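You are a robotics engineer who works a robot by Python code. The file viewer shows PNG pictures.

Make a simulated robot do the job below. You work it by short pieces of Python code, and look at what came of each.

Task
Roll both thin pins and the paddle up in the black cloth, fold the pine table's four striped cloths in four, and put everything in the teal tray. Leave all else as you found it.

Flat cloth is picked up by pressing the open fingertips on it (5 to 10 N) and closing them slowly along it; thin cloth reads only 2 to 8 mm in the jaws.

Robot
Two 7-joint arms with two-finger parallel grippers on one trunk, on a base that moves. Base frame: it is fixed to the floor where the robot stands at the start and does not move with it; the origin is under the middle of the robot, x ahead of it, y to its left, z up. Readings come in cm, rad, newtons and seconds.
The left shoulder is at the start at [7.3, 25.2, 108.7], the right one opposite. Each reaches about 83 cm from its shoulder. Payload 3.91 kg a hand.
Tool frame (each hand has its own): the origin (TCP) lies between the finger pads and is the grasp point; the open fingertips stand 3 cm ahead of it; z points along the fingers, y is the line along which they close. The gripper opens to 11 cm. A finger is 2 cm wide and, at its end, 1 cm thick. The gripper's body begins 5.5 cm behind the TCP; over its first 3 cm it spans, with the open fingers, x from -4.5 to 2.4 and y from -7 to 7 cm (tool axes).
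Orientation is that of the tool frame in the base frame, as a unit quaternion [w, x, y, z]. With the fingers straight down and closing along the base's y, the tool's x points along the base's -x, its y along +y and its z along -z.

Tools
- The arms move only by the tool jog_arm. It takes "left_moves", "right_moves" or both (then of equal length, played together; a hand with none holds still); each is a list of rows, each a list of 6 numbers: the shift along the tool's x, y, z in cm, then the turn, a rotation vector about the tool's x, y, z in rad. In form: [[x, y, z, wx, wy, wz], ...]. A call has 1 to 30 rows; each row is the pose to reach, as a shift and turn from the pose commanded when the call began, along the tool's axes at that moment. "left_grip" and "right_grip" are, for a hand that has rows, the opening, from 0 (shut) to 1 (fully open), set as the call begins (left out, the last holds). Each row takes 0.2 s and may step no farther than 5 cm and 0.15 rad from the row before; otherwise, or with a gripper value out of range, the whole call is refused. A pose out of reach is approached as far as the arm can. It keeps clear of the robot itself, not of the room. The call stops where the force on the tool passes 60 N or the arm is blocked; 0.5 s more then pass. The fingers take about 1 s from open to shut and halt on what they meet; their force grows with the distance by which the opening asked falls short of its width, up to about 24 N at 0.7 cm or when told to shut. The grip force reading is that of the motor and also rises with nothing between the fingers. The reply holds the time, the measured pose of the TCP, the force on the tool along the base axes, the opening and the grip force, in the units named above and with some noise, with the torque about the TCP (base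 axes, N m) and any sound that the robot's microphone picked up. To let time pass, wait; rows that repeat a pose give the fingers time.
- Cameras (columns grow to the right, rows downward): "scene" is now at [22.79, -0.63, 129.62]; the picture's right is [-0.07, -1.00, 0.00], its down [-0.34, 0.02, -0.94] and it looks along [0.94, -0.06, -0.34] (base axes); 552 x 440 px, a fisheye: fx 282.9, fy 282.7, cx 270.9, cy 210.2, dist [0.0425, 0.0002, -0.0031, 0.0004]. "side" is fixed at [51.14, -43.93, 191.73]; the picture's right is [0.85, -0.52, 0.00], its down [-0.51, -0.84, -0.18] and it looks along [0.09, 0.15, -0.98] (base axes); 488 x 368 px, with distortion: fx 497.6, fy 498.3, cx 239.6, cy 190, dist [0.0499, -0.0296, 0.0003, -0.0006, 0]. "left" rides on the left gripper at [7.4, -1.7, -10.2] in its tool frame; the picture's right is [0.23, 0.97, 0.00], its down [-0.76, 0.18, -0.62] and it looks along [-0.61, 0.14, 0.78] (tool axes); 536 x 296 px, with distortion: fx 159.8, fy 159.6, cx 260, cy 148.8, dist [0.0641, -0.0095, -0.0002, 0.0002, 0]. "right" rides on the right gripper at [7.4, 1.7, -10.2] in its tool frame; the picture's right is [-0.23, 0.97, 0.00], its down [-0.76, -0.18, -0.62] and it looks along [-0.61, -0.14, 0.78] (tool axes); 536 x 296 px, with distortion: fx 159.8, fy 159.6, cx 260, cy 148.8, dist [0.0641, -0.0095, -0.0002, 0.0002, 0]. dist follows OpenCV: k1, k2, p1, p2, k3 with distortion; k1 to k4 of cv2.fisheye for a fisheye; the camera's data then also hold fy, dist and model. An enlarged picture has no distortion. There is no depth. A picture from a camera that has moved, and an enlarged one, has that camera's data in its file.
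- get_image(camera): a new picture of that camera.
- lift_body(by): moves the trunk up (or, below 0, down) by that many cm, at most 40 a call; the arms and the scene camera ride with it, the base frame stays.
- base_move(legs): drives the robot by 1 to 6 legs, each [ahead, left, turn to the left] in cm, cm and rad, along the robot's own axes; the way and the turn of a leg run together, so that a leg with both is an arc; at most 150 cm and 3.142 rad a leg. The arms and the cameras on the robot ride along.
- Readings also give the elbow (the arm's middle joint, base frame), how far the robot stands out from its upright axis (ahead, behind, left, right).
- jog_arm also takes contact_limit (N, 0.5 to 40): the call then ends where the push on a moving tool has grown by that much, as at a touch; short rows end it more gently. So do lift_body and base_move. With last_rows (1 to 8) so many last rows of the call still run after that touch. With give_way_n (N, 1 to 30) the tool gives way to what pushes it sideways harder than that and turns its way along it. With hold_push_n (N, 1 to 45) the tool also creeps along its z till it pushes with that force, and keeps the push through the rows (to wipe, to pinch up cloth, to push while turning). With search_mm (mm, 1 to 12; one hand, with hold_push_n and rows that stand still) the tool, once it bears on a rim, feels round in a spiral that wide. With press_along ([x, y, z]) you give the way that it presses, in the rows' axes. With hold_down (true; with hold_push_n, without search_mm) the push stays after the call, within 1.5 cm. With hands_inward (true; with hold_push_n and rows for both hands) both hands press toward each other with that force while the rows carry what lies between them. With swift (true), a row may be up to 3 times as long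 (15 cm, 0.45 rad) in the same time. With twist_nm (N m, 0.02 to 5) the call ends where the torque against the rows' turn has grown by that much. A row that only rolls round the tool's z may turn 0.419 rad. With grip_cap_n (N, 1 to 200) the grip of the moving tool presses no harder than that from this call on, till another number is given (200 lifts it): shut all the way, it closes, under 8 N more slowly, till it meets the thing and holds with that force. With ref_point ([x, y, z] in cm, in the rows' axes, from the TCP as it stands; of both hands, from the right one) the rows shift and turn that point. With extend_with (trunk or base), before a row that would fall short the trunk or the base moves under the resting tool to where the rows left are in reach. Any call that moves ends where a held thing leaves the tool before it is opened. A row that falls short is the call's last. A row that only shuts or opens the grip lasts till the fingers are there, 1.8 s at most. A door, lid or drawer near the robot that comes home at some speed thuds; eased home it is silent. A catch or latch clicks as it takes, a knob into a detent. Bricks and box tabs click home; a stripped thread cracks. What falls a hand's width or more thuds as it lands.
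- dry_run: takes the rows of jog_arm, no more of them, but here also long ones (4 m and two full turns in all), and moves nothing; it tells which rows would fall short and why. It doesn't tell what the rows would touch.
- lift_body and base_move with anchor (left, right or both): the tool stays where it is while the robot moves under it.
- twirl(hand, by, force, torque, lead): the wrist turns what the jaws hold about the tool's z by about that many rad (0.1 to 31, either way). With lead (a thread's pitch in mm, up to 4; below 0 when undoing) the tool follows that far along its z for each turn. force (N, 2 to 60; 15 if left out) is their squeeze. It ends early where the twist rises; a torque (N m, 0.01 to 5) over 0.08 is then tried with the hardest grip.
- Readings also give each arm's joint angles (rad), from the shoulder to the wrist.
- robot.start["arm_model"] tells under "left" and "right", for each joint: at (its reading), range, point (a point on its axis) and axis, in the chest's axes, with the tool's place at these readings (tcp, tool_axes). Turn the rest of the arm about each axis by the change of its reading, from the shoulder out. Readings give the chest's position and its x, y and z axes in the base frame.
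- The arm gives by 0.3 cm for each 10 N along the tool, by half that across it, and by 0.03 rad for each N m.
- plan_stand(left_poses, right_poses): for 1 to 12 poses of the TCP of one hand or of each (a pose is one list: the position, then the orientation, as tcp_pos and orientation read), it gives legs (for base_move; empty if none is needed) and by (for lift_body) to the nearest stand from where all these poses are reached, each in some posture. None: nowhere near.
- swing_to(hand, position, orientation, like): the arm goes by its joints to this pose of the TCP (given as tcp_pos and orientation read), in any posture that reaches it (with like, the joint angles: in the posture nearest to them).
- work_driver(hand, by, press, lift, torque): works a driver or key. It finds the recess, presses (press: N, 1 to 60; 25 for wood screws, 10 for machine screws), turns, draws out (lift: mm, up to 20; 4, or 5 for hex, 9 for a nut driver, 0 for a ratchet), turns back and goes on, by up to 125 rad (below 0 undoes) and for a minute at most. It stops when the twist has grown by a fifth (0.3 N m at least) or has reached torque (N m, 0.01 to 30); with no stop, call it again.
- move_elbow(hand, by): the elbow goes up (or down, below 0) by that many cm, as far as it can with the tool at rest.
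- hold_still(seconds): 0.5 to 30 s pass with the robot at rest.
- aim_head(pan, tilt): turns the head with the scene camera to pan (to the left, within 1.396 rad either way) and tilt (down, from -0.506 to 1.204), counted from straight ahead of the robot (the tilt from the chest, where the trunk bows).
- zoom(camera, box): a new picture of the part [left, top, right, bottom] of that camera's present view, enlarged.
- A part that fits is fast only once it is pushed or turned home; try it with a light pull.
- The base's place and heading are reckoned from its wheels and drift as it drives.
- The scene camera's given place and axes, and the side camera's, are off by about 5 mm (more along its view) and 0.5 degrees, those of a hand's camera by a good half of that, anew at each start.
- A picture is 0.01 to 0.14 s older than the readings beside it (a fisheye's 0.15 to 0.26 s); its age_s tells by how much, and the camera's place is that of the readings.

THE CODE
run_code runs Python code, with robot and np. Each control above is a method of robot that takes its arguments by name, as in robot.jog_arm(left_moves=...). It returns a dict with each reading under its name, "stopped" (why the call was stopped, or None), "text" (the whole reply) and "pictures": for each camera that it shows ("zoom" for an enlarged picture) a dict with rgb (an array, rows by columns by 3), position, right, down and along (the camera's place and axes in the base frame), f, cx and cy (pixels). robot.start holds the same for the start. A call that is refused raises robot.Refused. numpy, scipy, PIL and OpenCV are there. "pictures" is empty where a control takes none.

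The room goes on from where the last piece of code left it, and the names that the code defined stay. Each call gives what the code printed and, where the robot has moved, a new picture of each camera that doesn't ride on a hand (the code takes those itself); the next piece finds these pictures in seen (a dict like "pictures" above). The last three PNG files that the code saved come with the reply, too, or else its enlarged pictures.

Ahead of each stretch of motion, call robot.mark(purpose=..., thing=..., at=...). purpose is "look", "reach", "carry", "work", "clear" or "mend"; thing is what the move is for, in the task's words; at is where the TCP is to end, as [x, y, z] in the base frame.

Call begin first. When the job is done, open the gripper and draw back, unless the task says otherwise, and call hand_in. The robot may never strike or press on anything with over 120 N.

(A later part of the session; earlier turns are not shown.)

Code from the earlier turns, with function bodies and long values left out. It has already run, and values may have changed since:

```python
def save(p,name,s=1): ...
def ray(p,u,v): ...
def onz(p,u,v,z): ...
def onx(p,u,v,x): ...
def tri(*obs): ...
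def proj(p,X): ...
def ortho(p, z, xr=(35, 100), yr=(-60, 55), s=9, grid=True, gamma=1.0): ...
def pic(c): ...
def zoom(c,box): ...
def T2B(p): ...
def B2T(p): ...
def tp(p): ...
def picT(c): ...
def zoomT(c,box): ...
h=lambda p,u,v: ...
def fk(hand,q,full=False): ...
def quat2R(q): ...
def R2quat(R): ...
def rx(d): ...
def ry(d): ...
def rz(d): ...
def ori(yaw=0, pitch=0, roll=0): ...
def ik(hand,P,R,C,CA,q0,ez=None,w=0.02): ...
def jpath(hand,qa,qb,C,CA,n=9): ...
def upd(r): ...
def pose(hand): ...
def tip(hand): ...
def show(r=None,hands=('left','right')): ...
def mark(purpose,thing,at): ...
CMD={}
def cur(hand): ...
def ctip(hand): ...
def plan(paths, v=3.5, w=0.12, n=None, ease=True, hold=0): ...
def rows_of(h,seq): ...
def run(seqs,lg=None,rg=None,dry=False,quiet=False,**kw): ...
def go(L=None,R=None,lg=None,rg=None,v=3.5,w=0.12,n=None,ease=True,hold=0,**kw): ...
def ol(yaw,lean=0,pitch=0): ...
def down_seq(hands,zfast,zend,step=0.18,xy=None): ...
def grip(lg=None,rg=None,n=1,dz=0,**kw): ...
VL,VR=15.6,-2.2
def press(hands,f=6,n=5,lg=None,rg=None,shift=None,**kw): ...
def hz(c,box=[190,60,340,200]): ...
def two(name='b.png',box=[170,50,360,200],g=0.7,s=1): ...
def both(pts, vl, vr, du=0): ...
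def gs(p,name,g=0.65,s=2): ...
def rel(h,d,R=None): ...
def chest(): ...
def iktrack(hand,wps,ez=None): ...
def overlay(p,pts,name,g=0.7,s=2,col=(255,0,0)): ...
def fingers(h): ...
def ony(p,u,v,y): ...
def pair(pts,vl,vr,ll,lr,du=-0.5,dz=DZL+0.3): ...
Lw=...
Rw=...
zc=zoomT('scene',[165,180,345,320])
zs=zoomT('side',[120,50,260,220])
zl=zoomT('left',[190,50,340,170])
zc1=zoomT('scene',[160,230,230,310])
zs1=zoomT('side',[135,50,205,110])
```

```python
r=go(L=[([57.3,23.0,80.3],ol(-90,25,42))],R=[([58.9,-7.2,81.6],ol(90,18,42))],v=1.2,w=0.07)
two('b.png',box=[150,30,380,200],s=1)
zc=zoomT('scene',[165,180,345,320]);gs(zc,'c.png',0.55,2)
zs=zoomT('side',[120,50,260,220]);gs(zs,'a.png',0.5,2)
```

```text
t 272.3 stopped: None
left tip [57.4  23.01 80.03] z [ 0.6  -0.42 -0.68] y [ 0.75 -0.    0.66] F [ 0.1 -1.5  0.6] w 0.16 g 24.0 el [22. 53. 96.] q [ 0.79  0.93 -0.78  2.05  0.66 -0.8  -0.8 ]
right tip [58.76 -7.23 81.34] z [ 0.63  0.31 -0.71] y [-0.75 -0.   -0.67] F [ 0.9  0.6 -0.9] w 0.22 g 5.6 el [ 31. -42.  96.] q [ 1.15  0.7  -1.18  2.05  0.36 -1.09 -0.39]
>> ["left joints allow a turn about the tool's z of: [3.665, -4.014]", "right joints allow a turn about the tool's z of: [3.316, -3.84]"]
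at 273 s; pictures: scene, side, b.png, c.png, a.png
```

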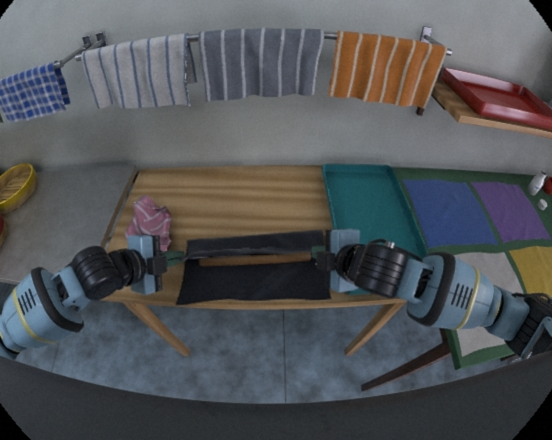

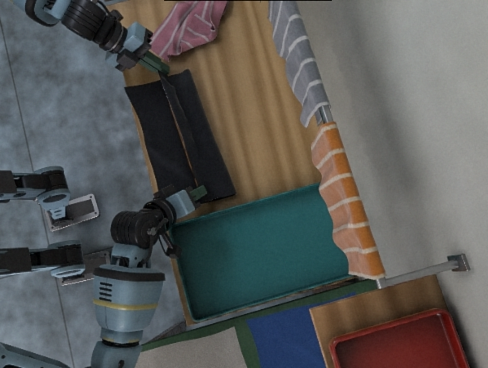

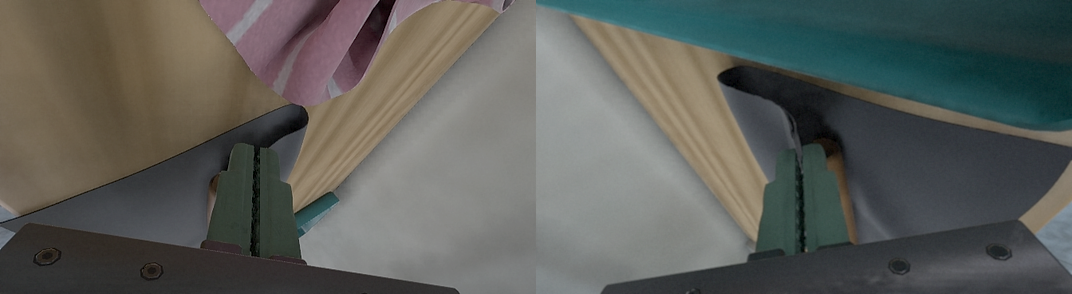

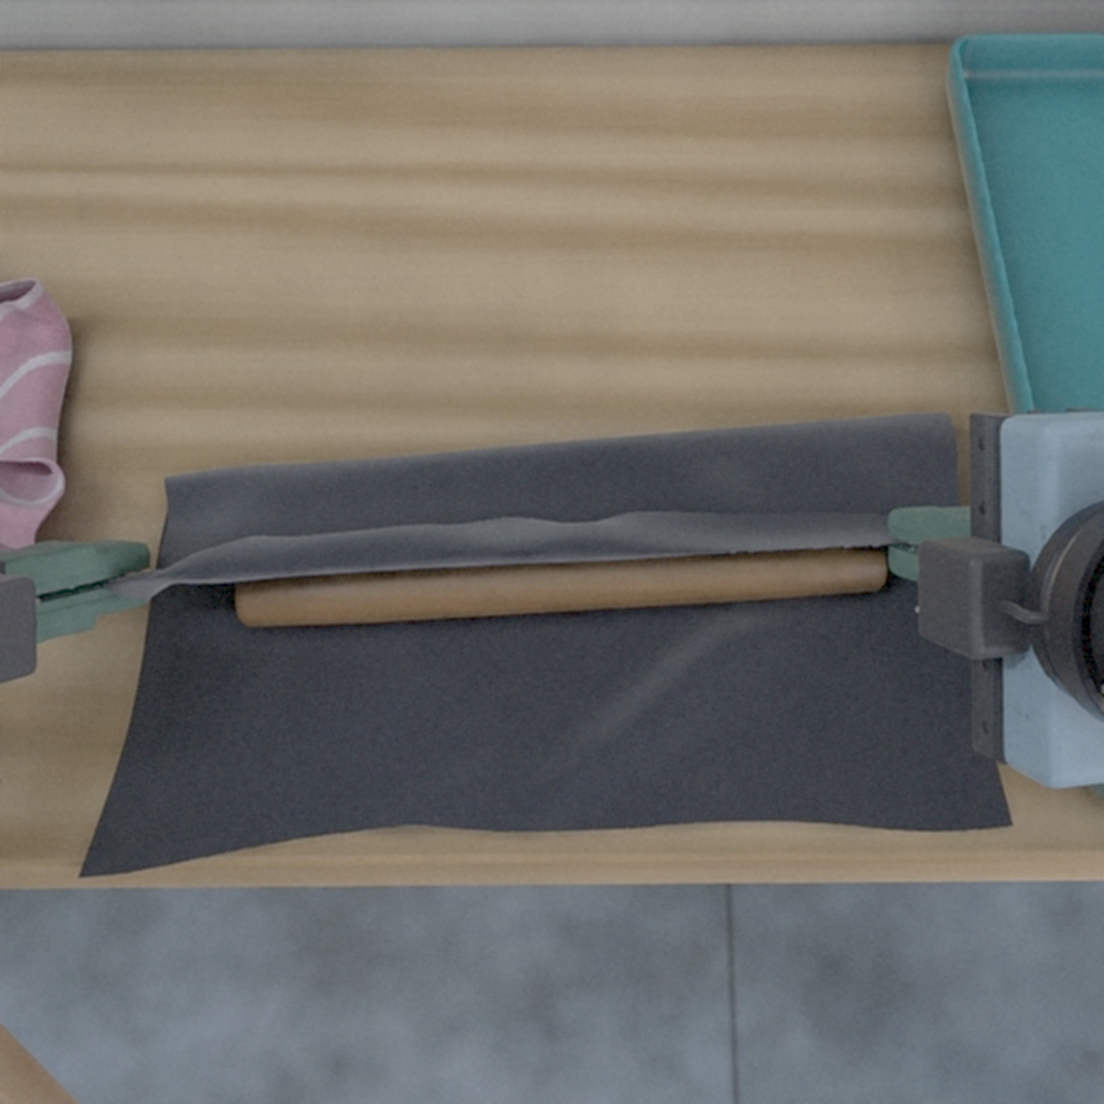

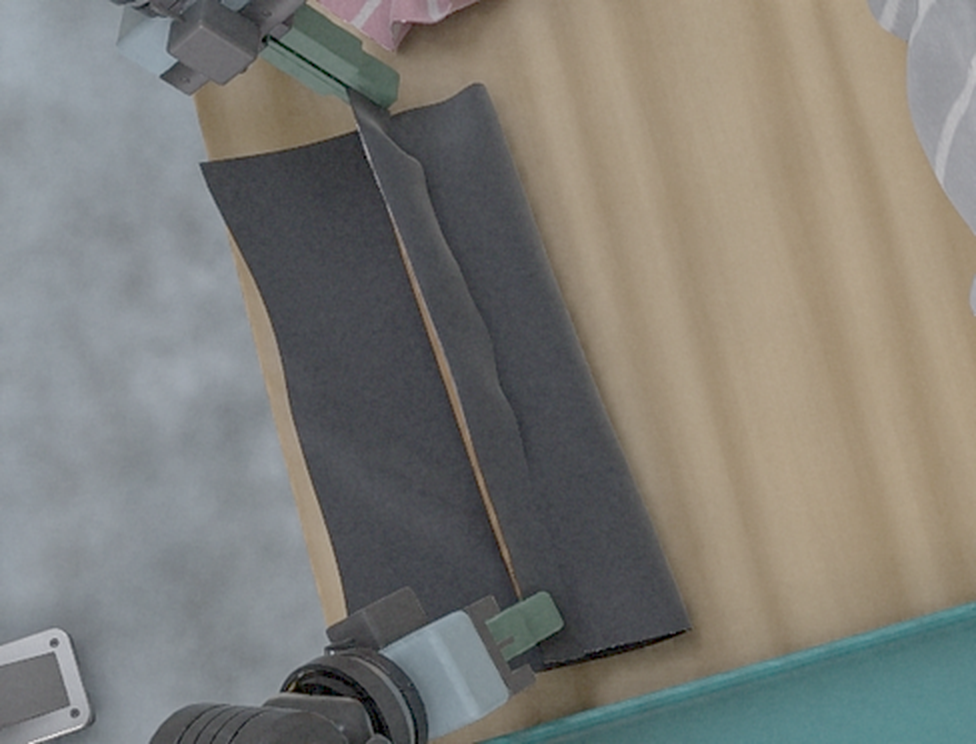

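```python
mark('mend','black cloth',[66,-7.7,87.8])
r=go(L=[([59.5,22.8,83.0],ol(-90,25,28)),([63.5,22.7,84.6],ol(-90,25,12))],R=[([61.8,-7.1,84.0],ol(90,18,28)),([66.3,-7.0,85.2],ol(90,18,12))],v=2,w=0.1)
two('b.png',box=[150,10,380,180],s=1)
zc=zoomT('scene',[165,180,345,320]);gs(zc,'c.png',0.55,2)
zs=zoomT('side',[120,50,260,220]);gs(zs,'a.png',0.5,2)
```

```text
t 274.5 stopped: None
left tip [63.59 22.73 84.25] z [ 0.18 -0.41 -0.89] y [0.98 0.   0.2 ] F [ 0.1 -0.6  0.2] w 0.16 g 24.2 el [34. 48. 99.] q [ 1.27  0.7  -0.83  1.6   1.26 -1.36 -0.98]
right tip [66.19 -7.04 84.97] z [ 0.19  0.31 -0.93] y [-0.98  0.   -0.2 ] F [ 0.6  0.6 -0.4] w 0.22 g 5.6 el [ 40. -35. 102.] q [ 1.48  0.47 -1.09  1.48  1.15 -1.36 -0.74]
>> ["left joints allow a turn about the tool's z of: [1.92, -4.538]", "right joints allow a turn about the tool's z of: [4.538, -2.269]"]
at 275 s; pictures: scene, side, b.png, c.png, a.png
```

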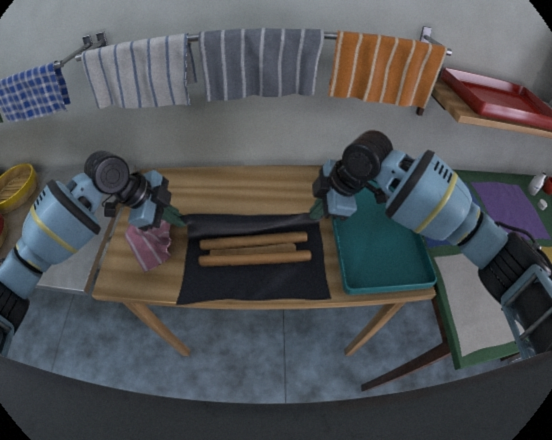

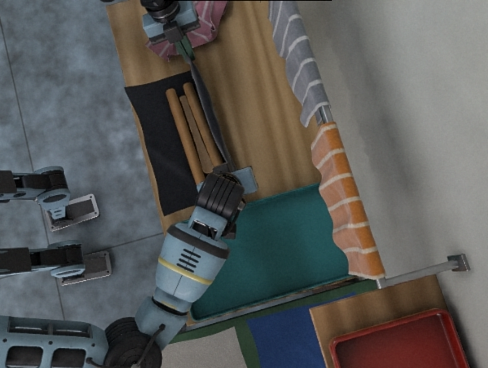

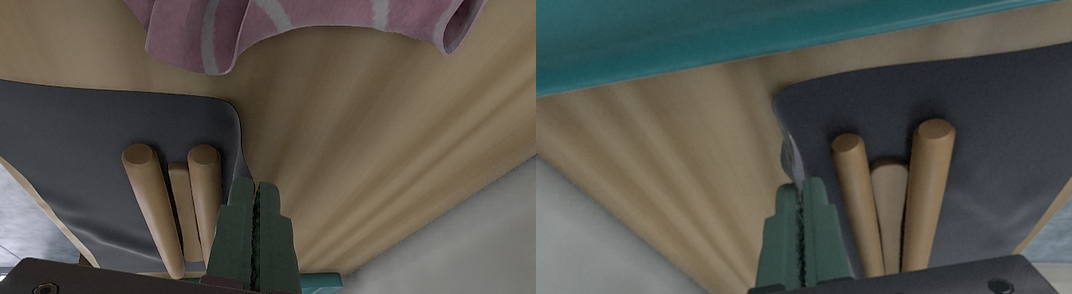

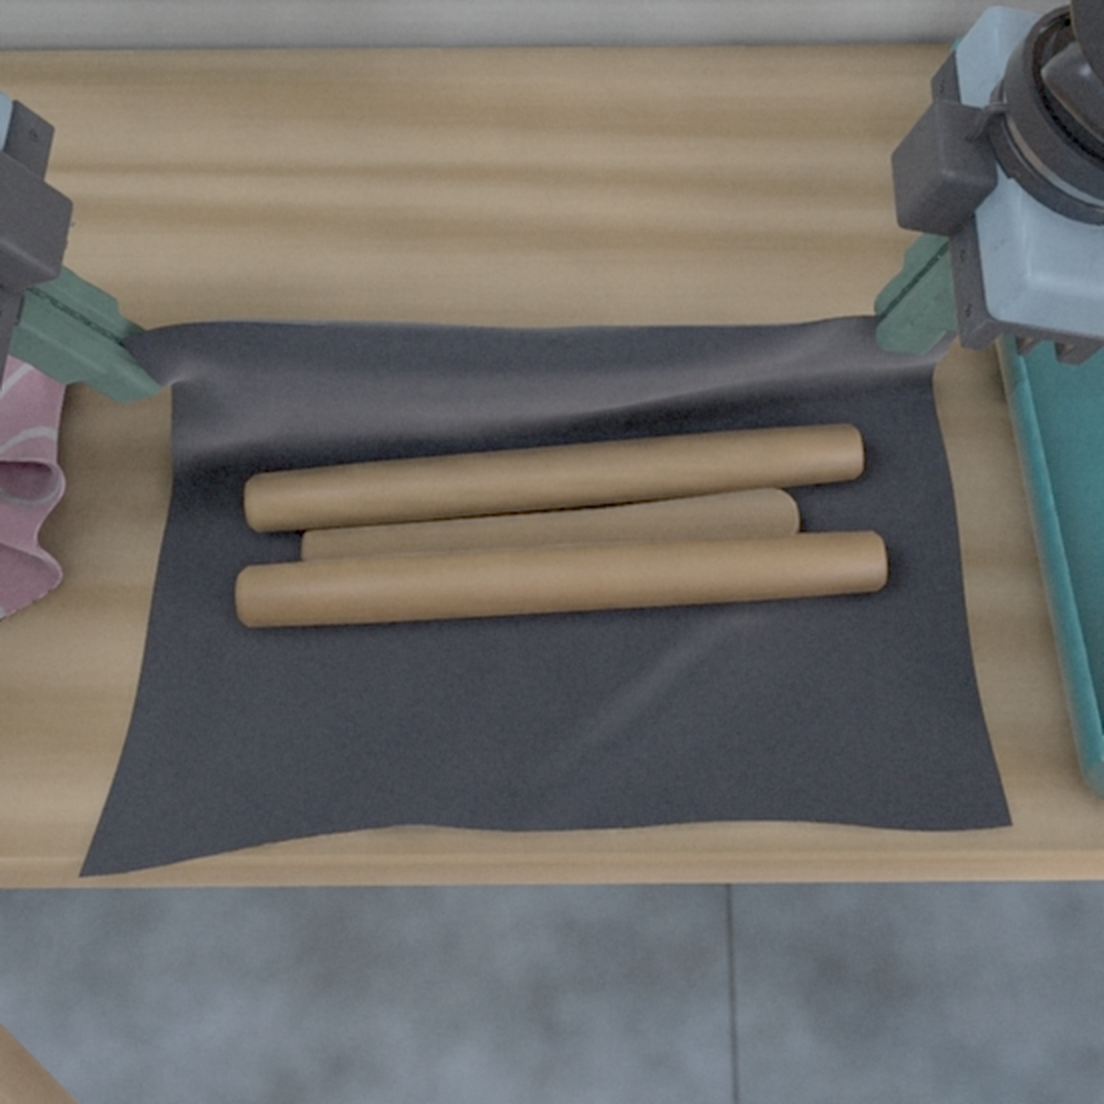

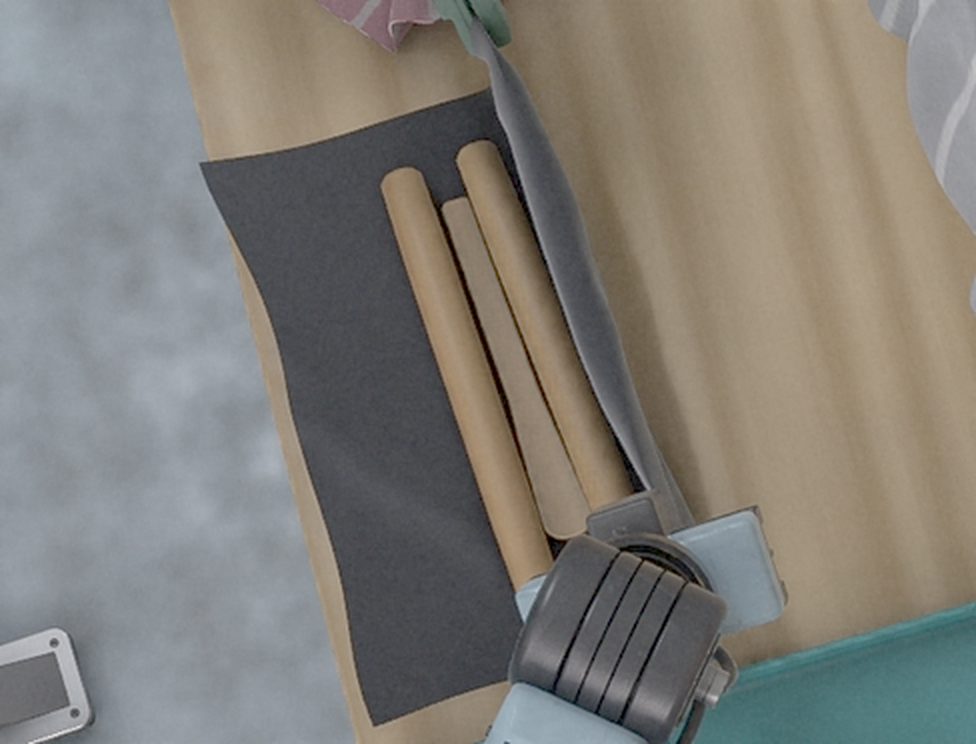

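```python
mark('mend','black cloth',[75,-7.9,81.4])
r=go(L=[([67.2,22.7,83.2],ol(-90,24,12)),([69.2,22.7,80.6],ol(-90,22,8)),([69.0,22.6,78.5],ol(-90,20,0))],
     R=[([69.8,-7.0,83.8],ol(90,18,12)),([71.6,-7.0,81.3],ol(90,18,8)),([71.3,-6.9,79.2],ol(90,18,0))],v=2,w=0.1)
r=press(['left','right'],4,4)
two('b.png',box=[150,30,380,200],s=1)
zc=zoomT('scene',[165,180,345,320]);gs(zc,'c.png',0.55,2)
```

```text
t 276.6 stopped: None
left tip [69.   22.71 78.09] z [-0.01 -0.34 -0.94] y [ 1.    0.   -0.01] F [-0.4 -0.4  0.2] w 0.16 g 23.9 el [ 40.  39. 100.] q [ 1.43  0.42 -0.92  0.97  1.25 -1.46 -1.2 ]
right tip [71.25 -6.96 78.93] z [-0.    0.31 -0.95] y [-1. -0.  0.] F [0.4 0.5 0.1] w 0.22 g 4.7 el [ 43. -26. 103.] q [ 1.56  0.18 -1.07  0.76  1.27 -1.38 -1.12]
>> ["left joints allow a turn about the tool's z of: [1.745, -4.363]", "right joints allow a turn about the tool's z of: [4.189, -1.92]"]
t 277.6 stopped: None
left tip [68.99 22.76 77.73] z [-0.01 -0.34 -0.94] y [ 1.    0.01 -0.01] F [-2.9 -0.4  5. ] w 0.16 g 24.3 el [ 40.  39. 100.] q [ 1.43  0.41 -0.92  0.95  1.25 -1.45 -1.21]
right tip [71.17 -6.95 78.64] z [ 0.    0.31 -0.95] y [-1. -0. -0.] F [1.3 0.6 3.1] w 0.22 g 5.2 el [ 43. -26. 103.] q [ 1.56  0.18 -1.07  0.76  1.27 -1.37 -1.13]
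>> ["left joints allow a turn about the tool's z of: [1.745, -4.363]", "right joints allow a turn about the tool's z of: [4.189, -1.745]"]
at 278 s; pictures: scene, side, b.png, c.png
```

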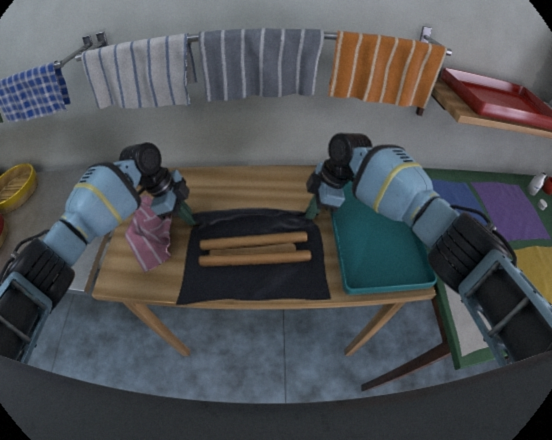

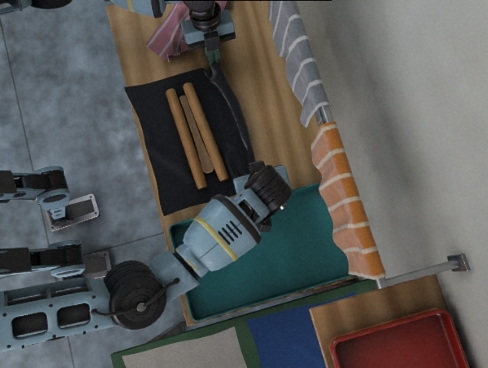

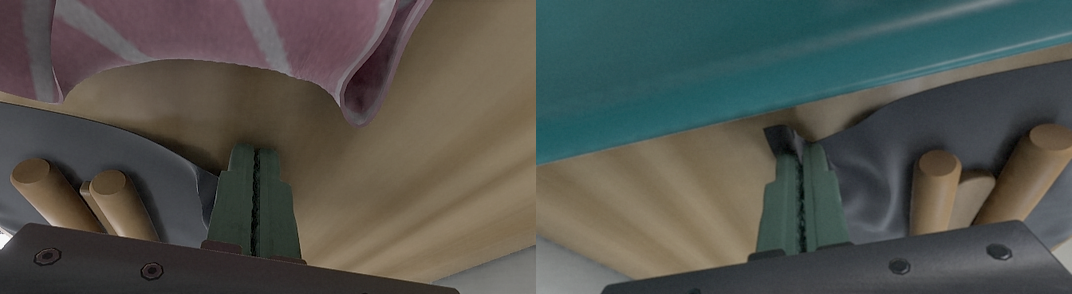

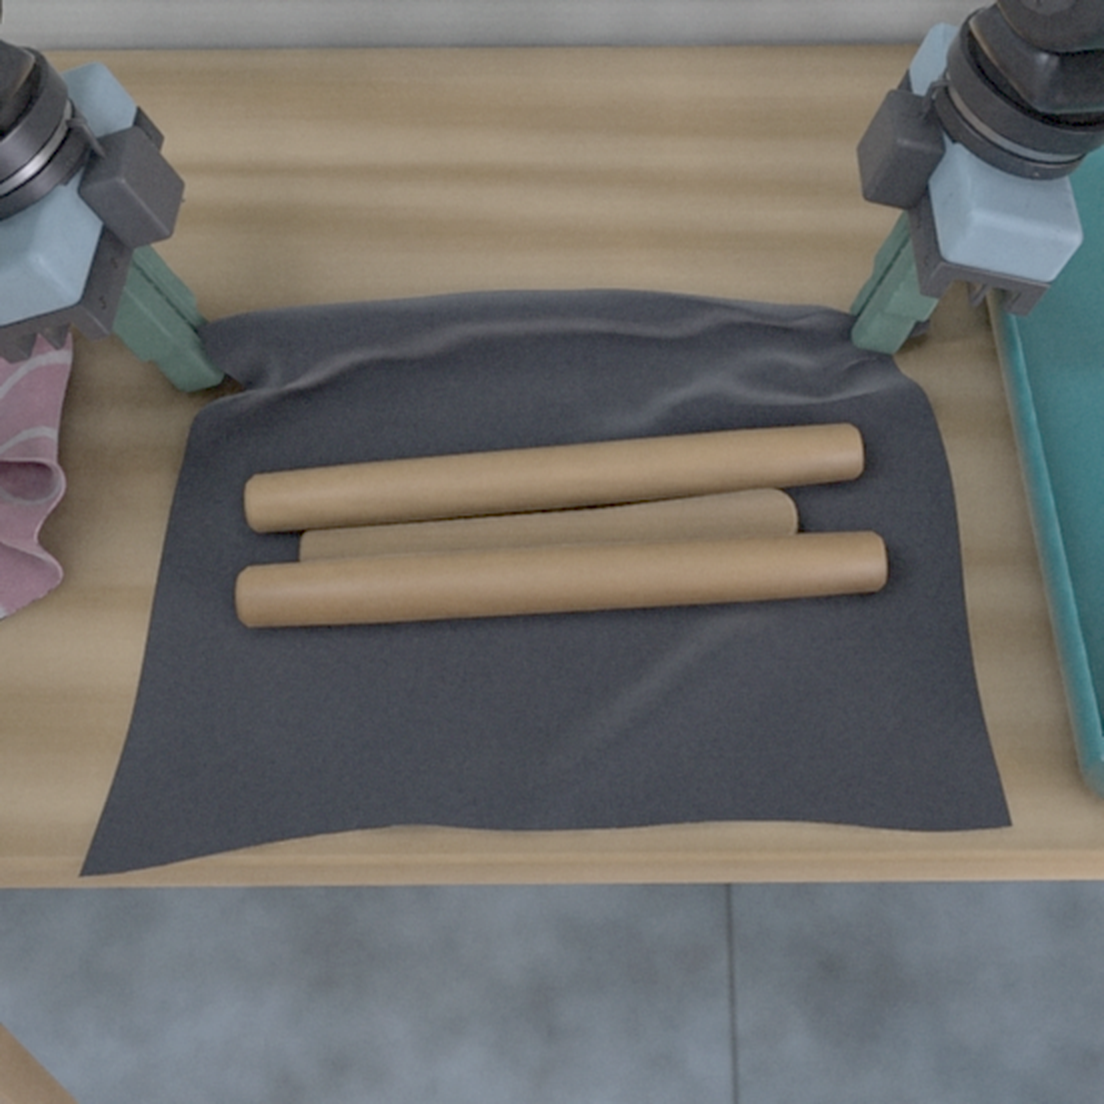

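```python
Pl,Rl=cur('left');Pr,Rr=cur('right')
n=7
sl=[(Pl+np.array([2.8,0.3,0])*min(1,(i+1)/n)+[0,0,0.6*min(1,(i+1)/2)],Rl) for i in range(n)]
sr=[(Pr+np.array([3.8,-0.3,0])*min(1,(i+1)/5),Rr) for i in range(n)]
r=run({'left':sl,'right':sr},rg=5.0)
two('b.png',box=[150,30,380,200],s=1)
zc=zoomT('scene',[165,180,345,320]);gs(zc,'c.png',0.55,2)
zs=zoomT('side',[120,50,290,220]);gs(zs,'a.png',0.5,2)
```

```text
t 278.9 stopped: None
left tip [70.55 22.87 78.14] z [-0.01 -0.34 -0.94] y [ 1.    0.   -0.01] F [ 0.1 -0.4  0.2] w 0.16 g 24.6 el [ 41.  38. 102.] q [ 1.48  0.36 -0.92  0.83  1.25 -1.45 -1.27]
right tip [73.78 -7.16 78.61] z [-0.    0.31 -0.95] y [-1.  0.  0.] F [0.4 1.2 2.8] w 4.99 g 0.1 el [ 44. -19. 107.] q [ 1.68 -0.02 -1.1   0.25  1.35 -1.31 -1.4 ]
>> ['right hand out of reach, approached as far as the arm can: row 4 (row 4: the arm is stretched; short by 0.4 cm and 0.0 rad)', "left joints allow a turn about the tool's z of: [1.745, -4.363]", "right joints allow a turn about the tool's z of: [4.363, -1.571]"]
at 279 s; pictures: scene, side, b.png, c.png, a.png
```

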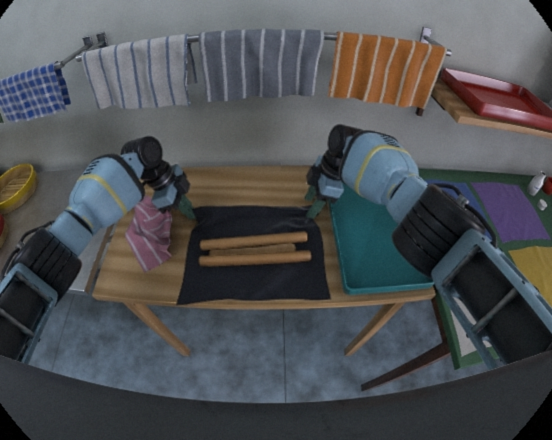

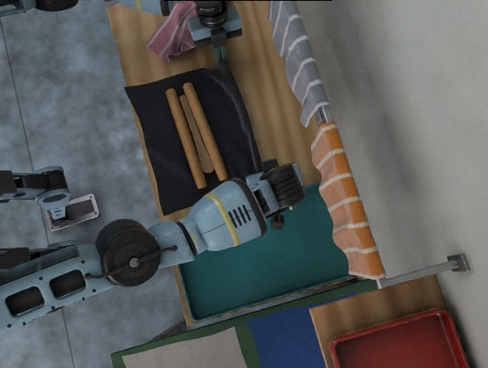

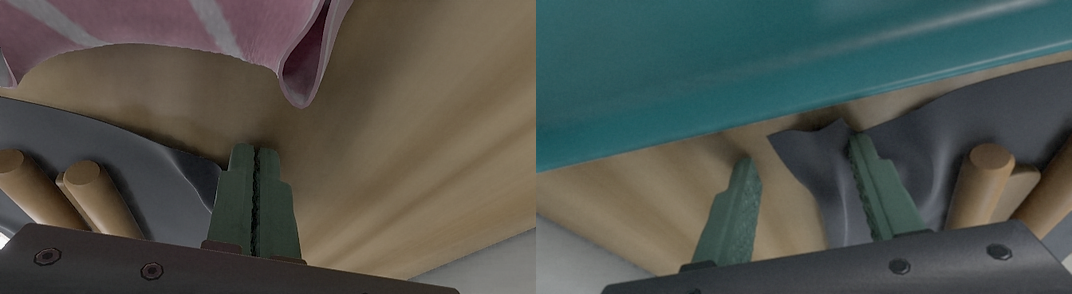

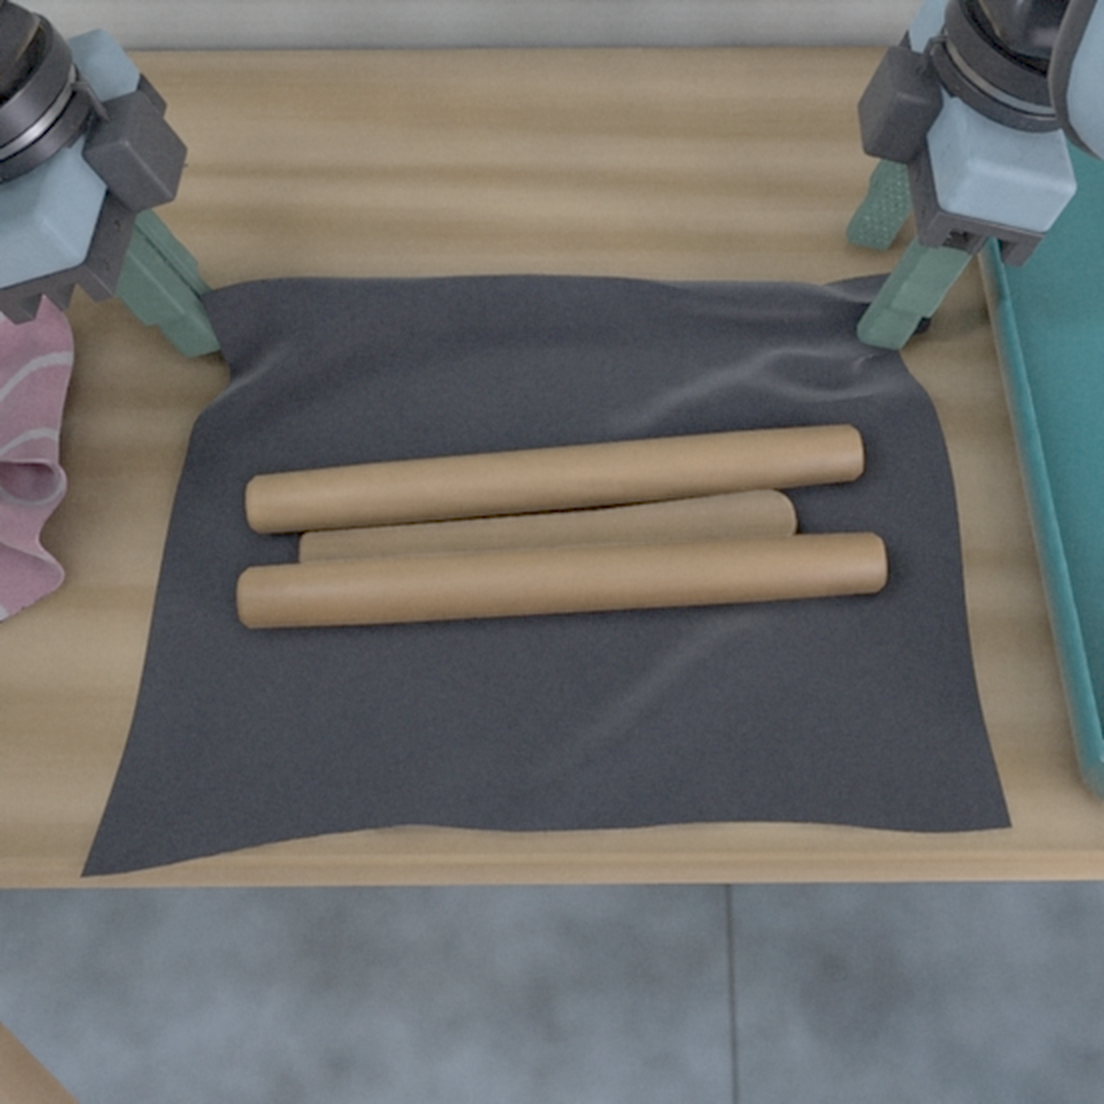

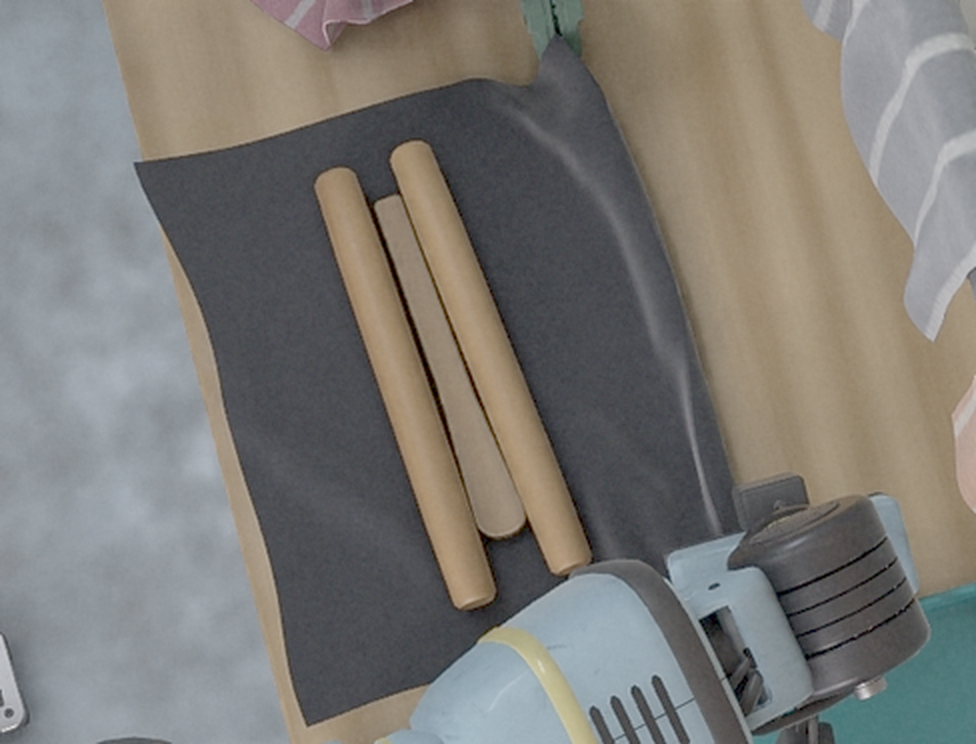

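```python
save(np.hstack([ortho(zs,78.4,(42,82),(-14,30),14,gamma=0.55),ortho(zc,78.4,(42,82),(-14,30),14,gamma=0.55)]),'a.png')
gs(zoomT('right',[215,80,335,190]),'b.png',0.55,2);gs(zoomT('left',[180,90,300,190]),'c.png',0.55,2)
```

```text
at 279 s; pictures: a.png, b.png, c.png
```

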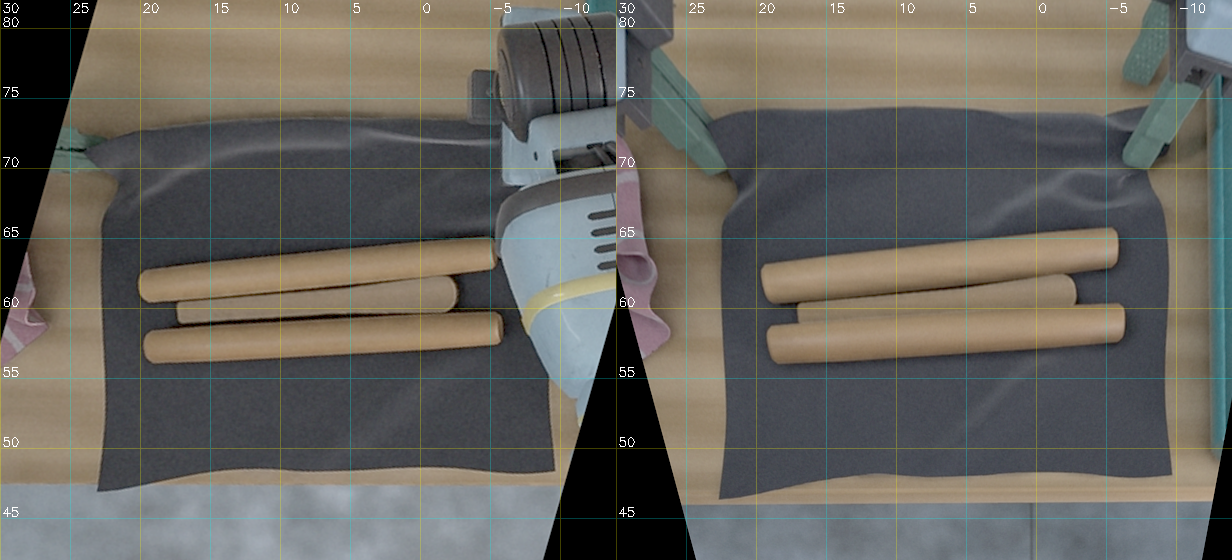

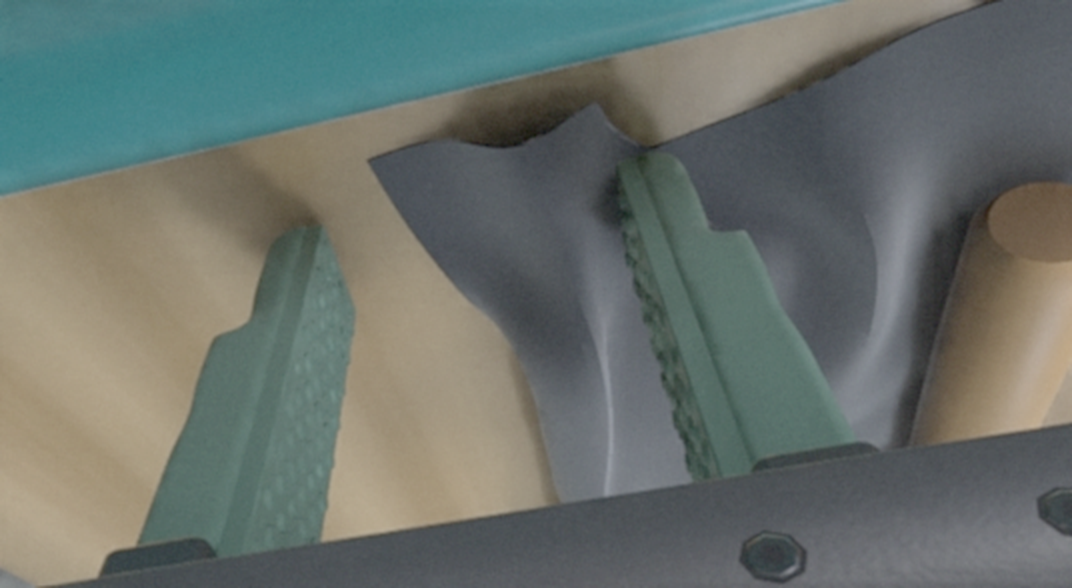

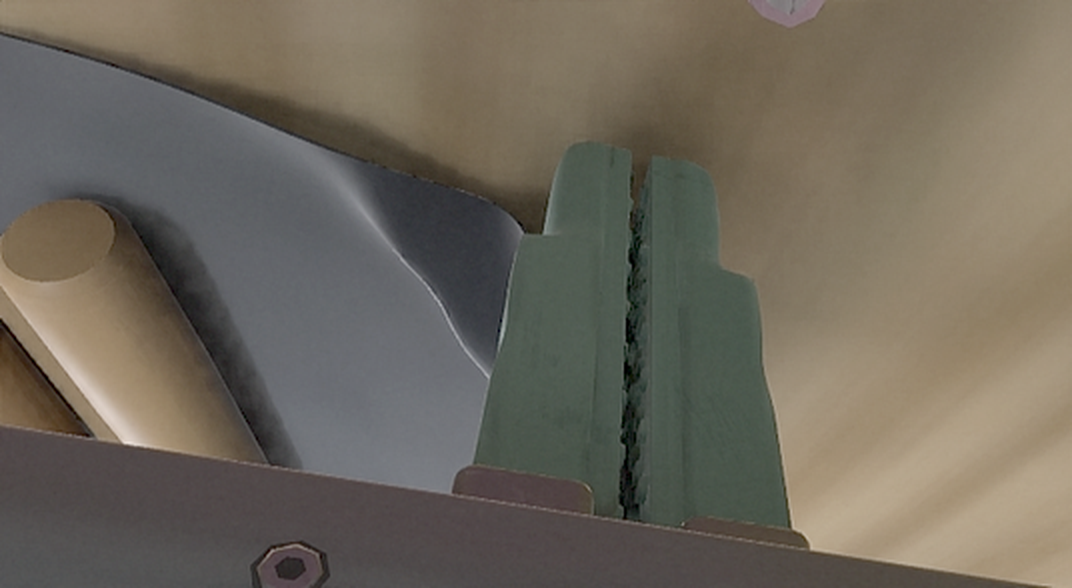

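```python
CMD.clear()
mark('clear','black cloth',[72,-7.5,85])
r=go(L=[([72.4,23.1,78.5],ol(-90,20,3)),([73.0,24.0,80.0],ol(-90,21,6))],R=[([73.3,-7.3,79.6],ol(90,18,2)),([71.5,-7.3,82.0],ol(90,18,4))],lg=0,rg=5,n=4)
mark('reach','black cloth',[52,-3.4,81.5])
r=go(L=[([72.6,24.8,81.0],ol(-90,21,6)),([69,24,85],ol(-90,22,8)),([56,17.5,84.5],ol(-90,24,12)),([51.7,VL,79.0],ol(-90,24,10))],
     R=[([70.5,-7.2,83],ol(90,18,5)),([66,-6.5,85.5],ol(90,20,8)),([56,-3,85],ol(90,24,12)),([52.4,VR,79.8],ol(90,24,10))],lg=2.0,rg=2.0)
zc=zoomT('scene',[165,180,345,320]);gs(zc,'c.png',0.55,2)
zs=zoomT('side',[120,50,290,220]);gs(zs,'a.png',0.5,2)
```

```text
t 280.1 stopped: None
left tip [73.1  24.   80.02] z [ 0.1  -0.35 -0.93] y [ 0.99 -0.    0.11] F [-0.4 -1.1 -0.2] w 0.16 g 23.6 el [ 41.  39. 102.] q [ 1.49  0.39 -0.89  0.85  1.24 -1.38 -1.33]
right tip [71.53 -7.32 81.85] z [ 0.07  0.3  -0.95] y [-1.    0.   -0.07] F [ 0.9  0.2 -0.5] w 4.99 g 0.1 el [ 43. -28. 103.] q [ 1.56  0.26 -1.08  0.94  1.24 -1.38 -1.04]
>> ["left joints allow a turn about the tool's z of: [1.571, -4.363]", "right joints allow a turn about the tool's z of: [4.189, -1.92]"]
t 282.6 stopped: None
left tip [51.8  15.62 79.  ] z [ 0.16 -0.41 -0.9 ] y [0.98 0.   0.17] F [ 0.2 -0.8  0.5] w 1.95 g 0.1 el [29. 48. 95.] q [ 1.04  0.73 -0.93  1.99  1.03 -1.3  -0.64]
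right tip [52.44 -2.2  79.57] z [ 0.16  0.4  -0.9 ] y [-0.98 -0.   -0.17] F [ 0.4  0.3 -0.1] w 1.98 g 0.0 el [ 34. -38.  96.] q [ 1.22  0.57 -1.14  1.92  0.98 -1.28 -0.46]
>> ["left joints allow a turn about the tool's z of: [2.443, -4.363]", "right joints allow a turn about the tool's z of: [4.189, -2.793]"]
at 283 s; pictures: scene, side, c.png, a.png
```

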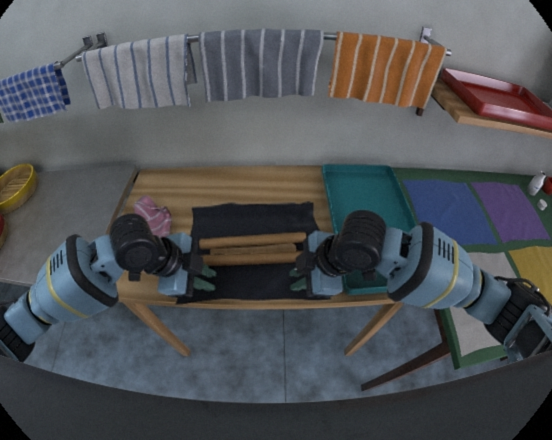

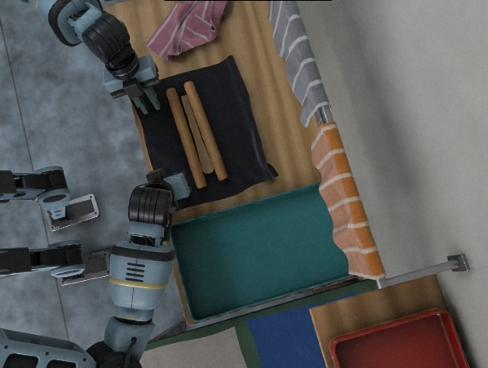

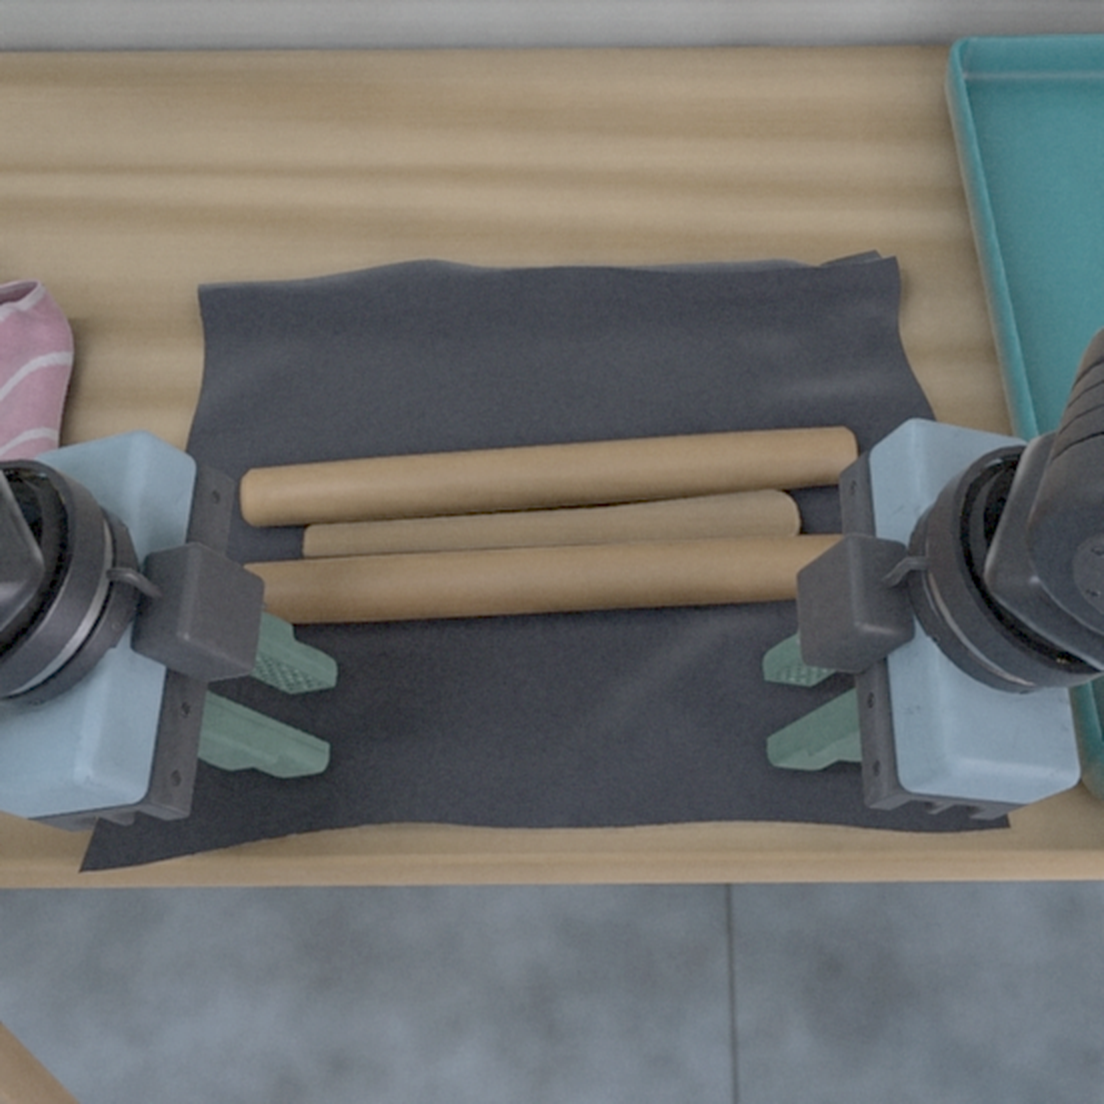

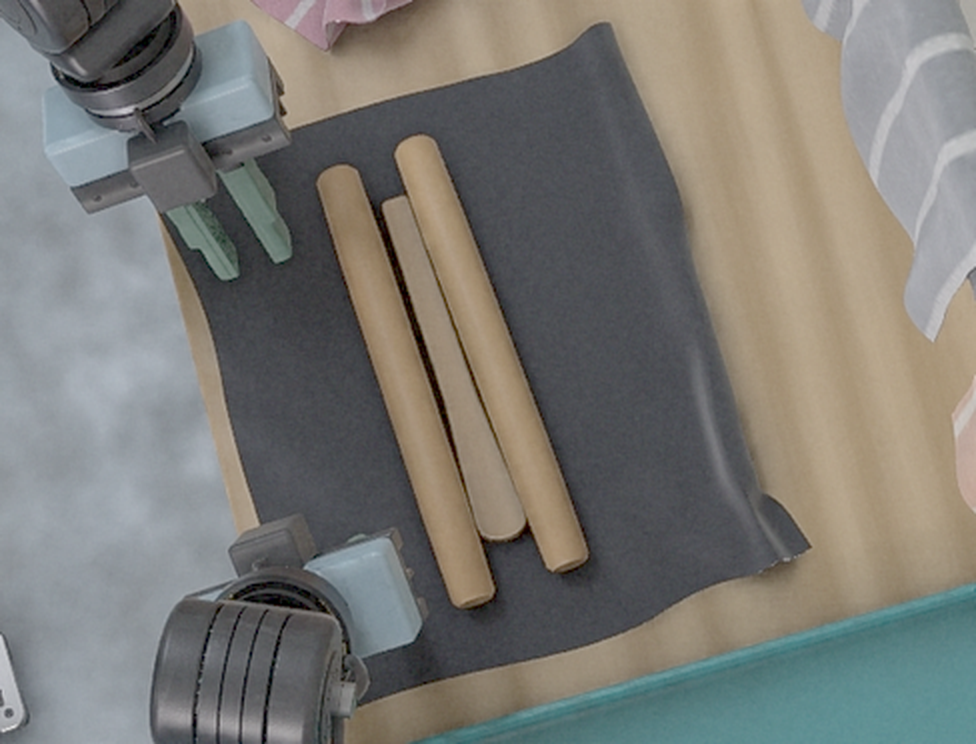

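```python
mark('work','black cloth',[49.6,-3.4,81.6])
r=go(L=[([52.5,VL,78.45],ol(-90,24,4))],R=[([53.3,VR,79.2],ol(90,24,4))],n=2)
r=press(['left','right'],5,3)
r=press(['left','right'],5,11,shift={'left':[-3.1,0,0],'right':[-3.5,0,0]})
zc=zoomT('scene',[165,180,345,320]);gs(zc,'c.png',0.55,2)
zs=zoomT('side',[110,50,290,230]);save(ortho(zs,78.4,(42,82),(-14,30),18,gamma=0.55),'a.png')
```

```text
t 283.5 stopped: None
left tip [52.53 15.6  78.46] z [ 0.06 -0.4  -0.91] y [ 1.   -0.    0.07] F [-0.2 -0.5  0.3] w 1.95 g 0.1 el [31. 47. 95.] q [ 1.09  0.68 -0.93  1.87  1.13 -1.36 -0.68]
right tip [53.36 -2.29 79.03] z [ 0.06  0.4  -0.91] y [-1.   -0.   -0.07] F [ 0.7 -0.   0.1] w 1.98 g 0.0 el [ 35. -37.  96.] q [ 1.25  0.53 -1.12  1.8   1.1  -1.31 -0.52]
>> ["left joints allow a turn about the tool's z of: [2.443, -4.363]", "right joints allow a turn about the tool's z of: [4.189, -2.618]"]
t 284.4 stopped: None
left tip [52.59 15.6  78.19] z [ 0.06 -0.41 -0.91] y [ 1.   -0.    0.07] F [-0.2  0.4  7.3] w 1.95 g 0.1 el [30. 47. 95.] q [ 1.08  0.68 -0.93  1.87  1.13 -1.35 -0.69]
right tip [53.39 -2.23 78.78] z [ 0.06  0.41 -0.91] y [-1.   -0.   -0.07] F [ 0.3 -0.8  5.8] w 1.98 g 0.0 el [ 35. -37.  96.] q [ 1.24  0.53 -1.12  1.79  1.1  -1.31 -0.53]
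>> ["left joints allow a turn about the tool's z of: [2.443, -4.363]", "right joints allow a turn about the tool's z of: [4.189, -2.618]"]
t 286.8 stopped: None
left tip [49.58 15.54 78.25] z [ 0.07 -0.41 -0.91] y [1.   0.   0.07] F [ 1.5 -0.6  5.8] w 1.92 g 0.1 el [29. 48. 95.] q [ 1.03  0.73 -0.93  1.98  1.09 -1.34 -0.62]
right tip [50.13 -2.2  78.76] z [ 0.07  0.41 -0.91] y [-1.   -0.   -0.07] F [2.9 0.7 7. ] w 1.94 g 0.2 el [ 34. -38.  96.] q [ 1.2   0.57 -1.13  1.92  1.05 -1.31 -0.45]
>> ["left joints allow a turn about the tool's z of: [2.443, -4.189]", "right joints allow a turn about the tool's z of: [4.189, -2.793]"]
at 287 s; pictures: scene, side, c.png, a.png
```

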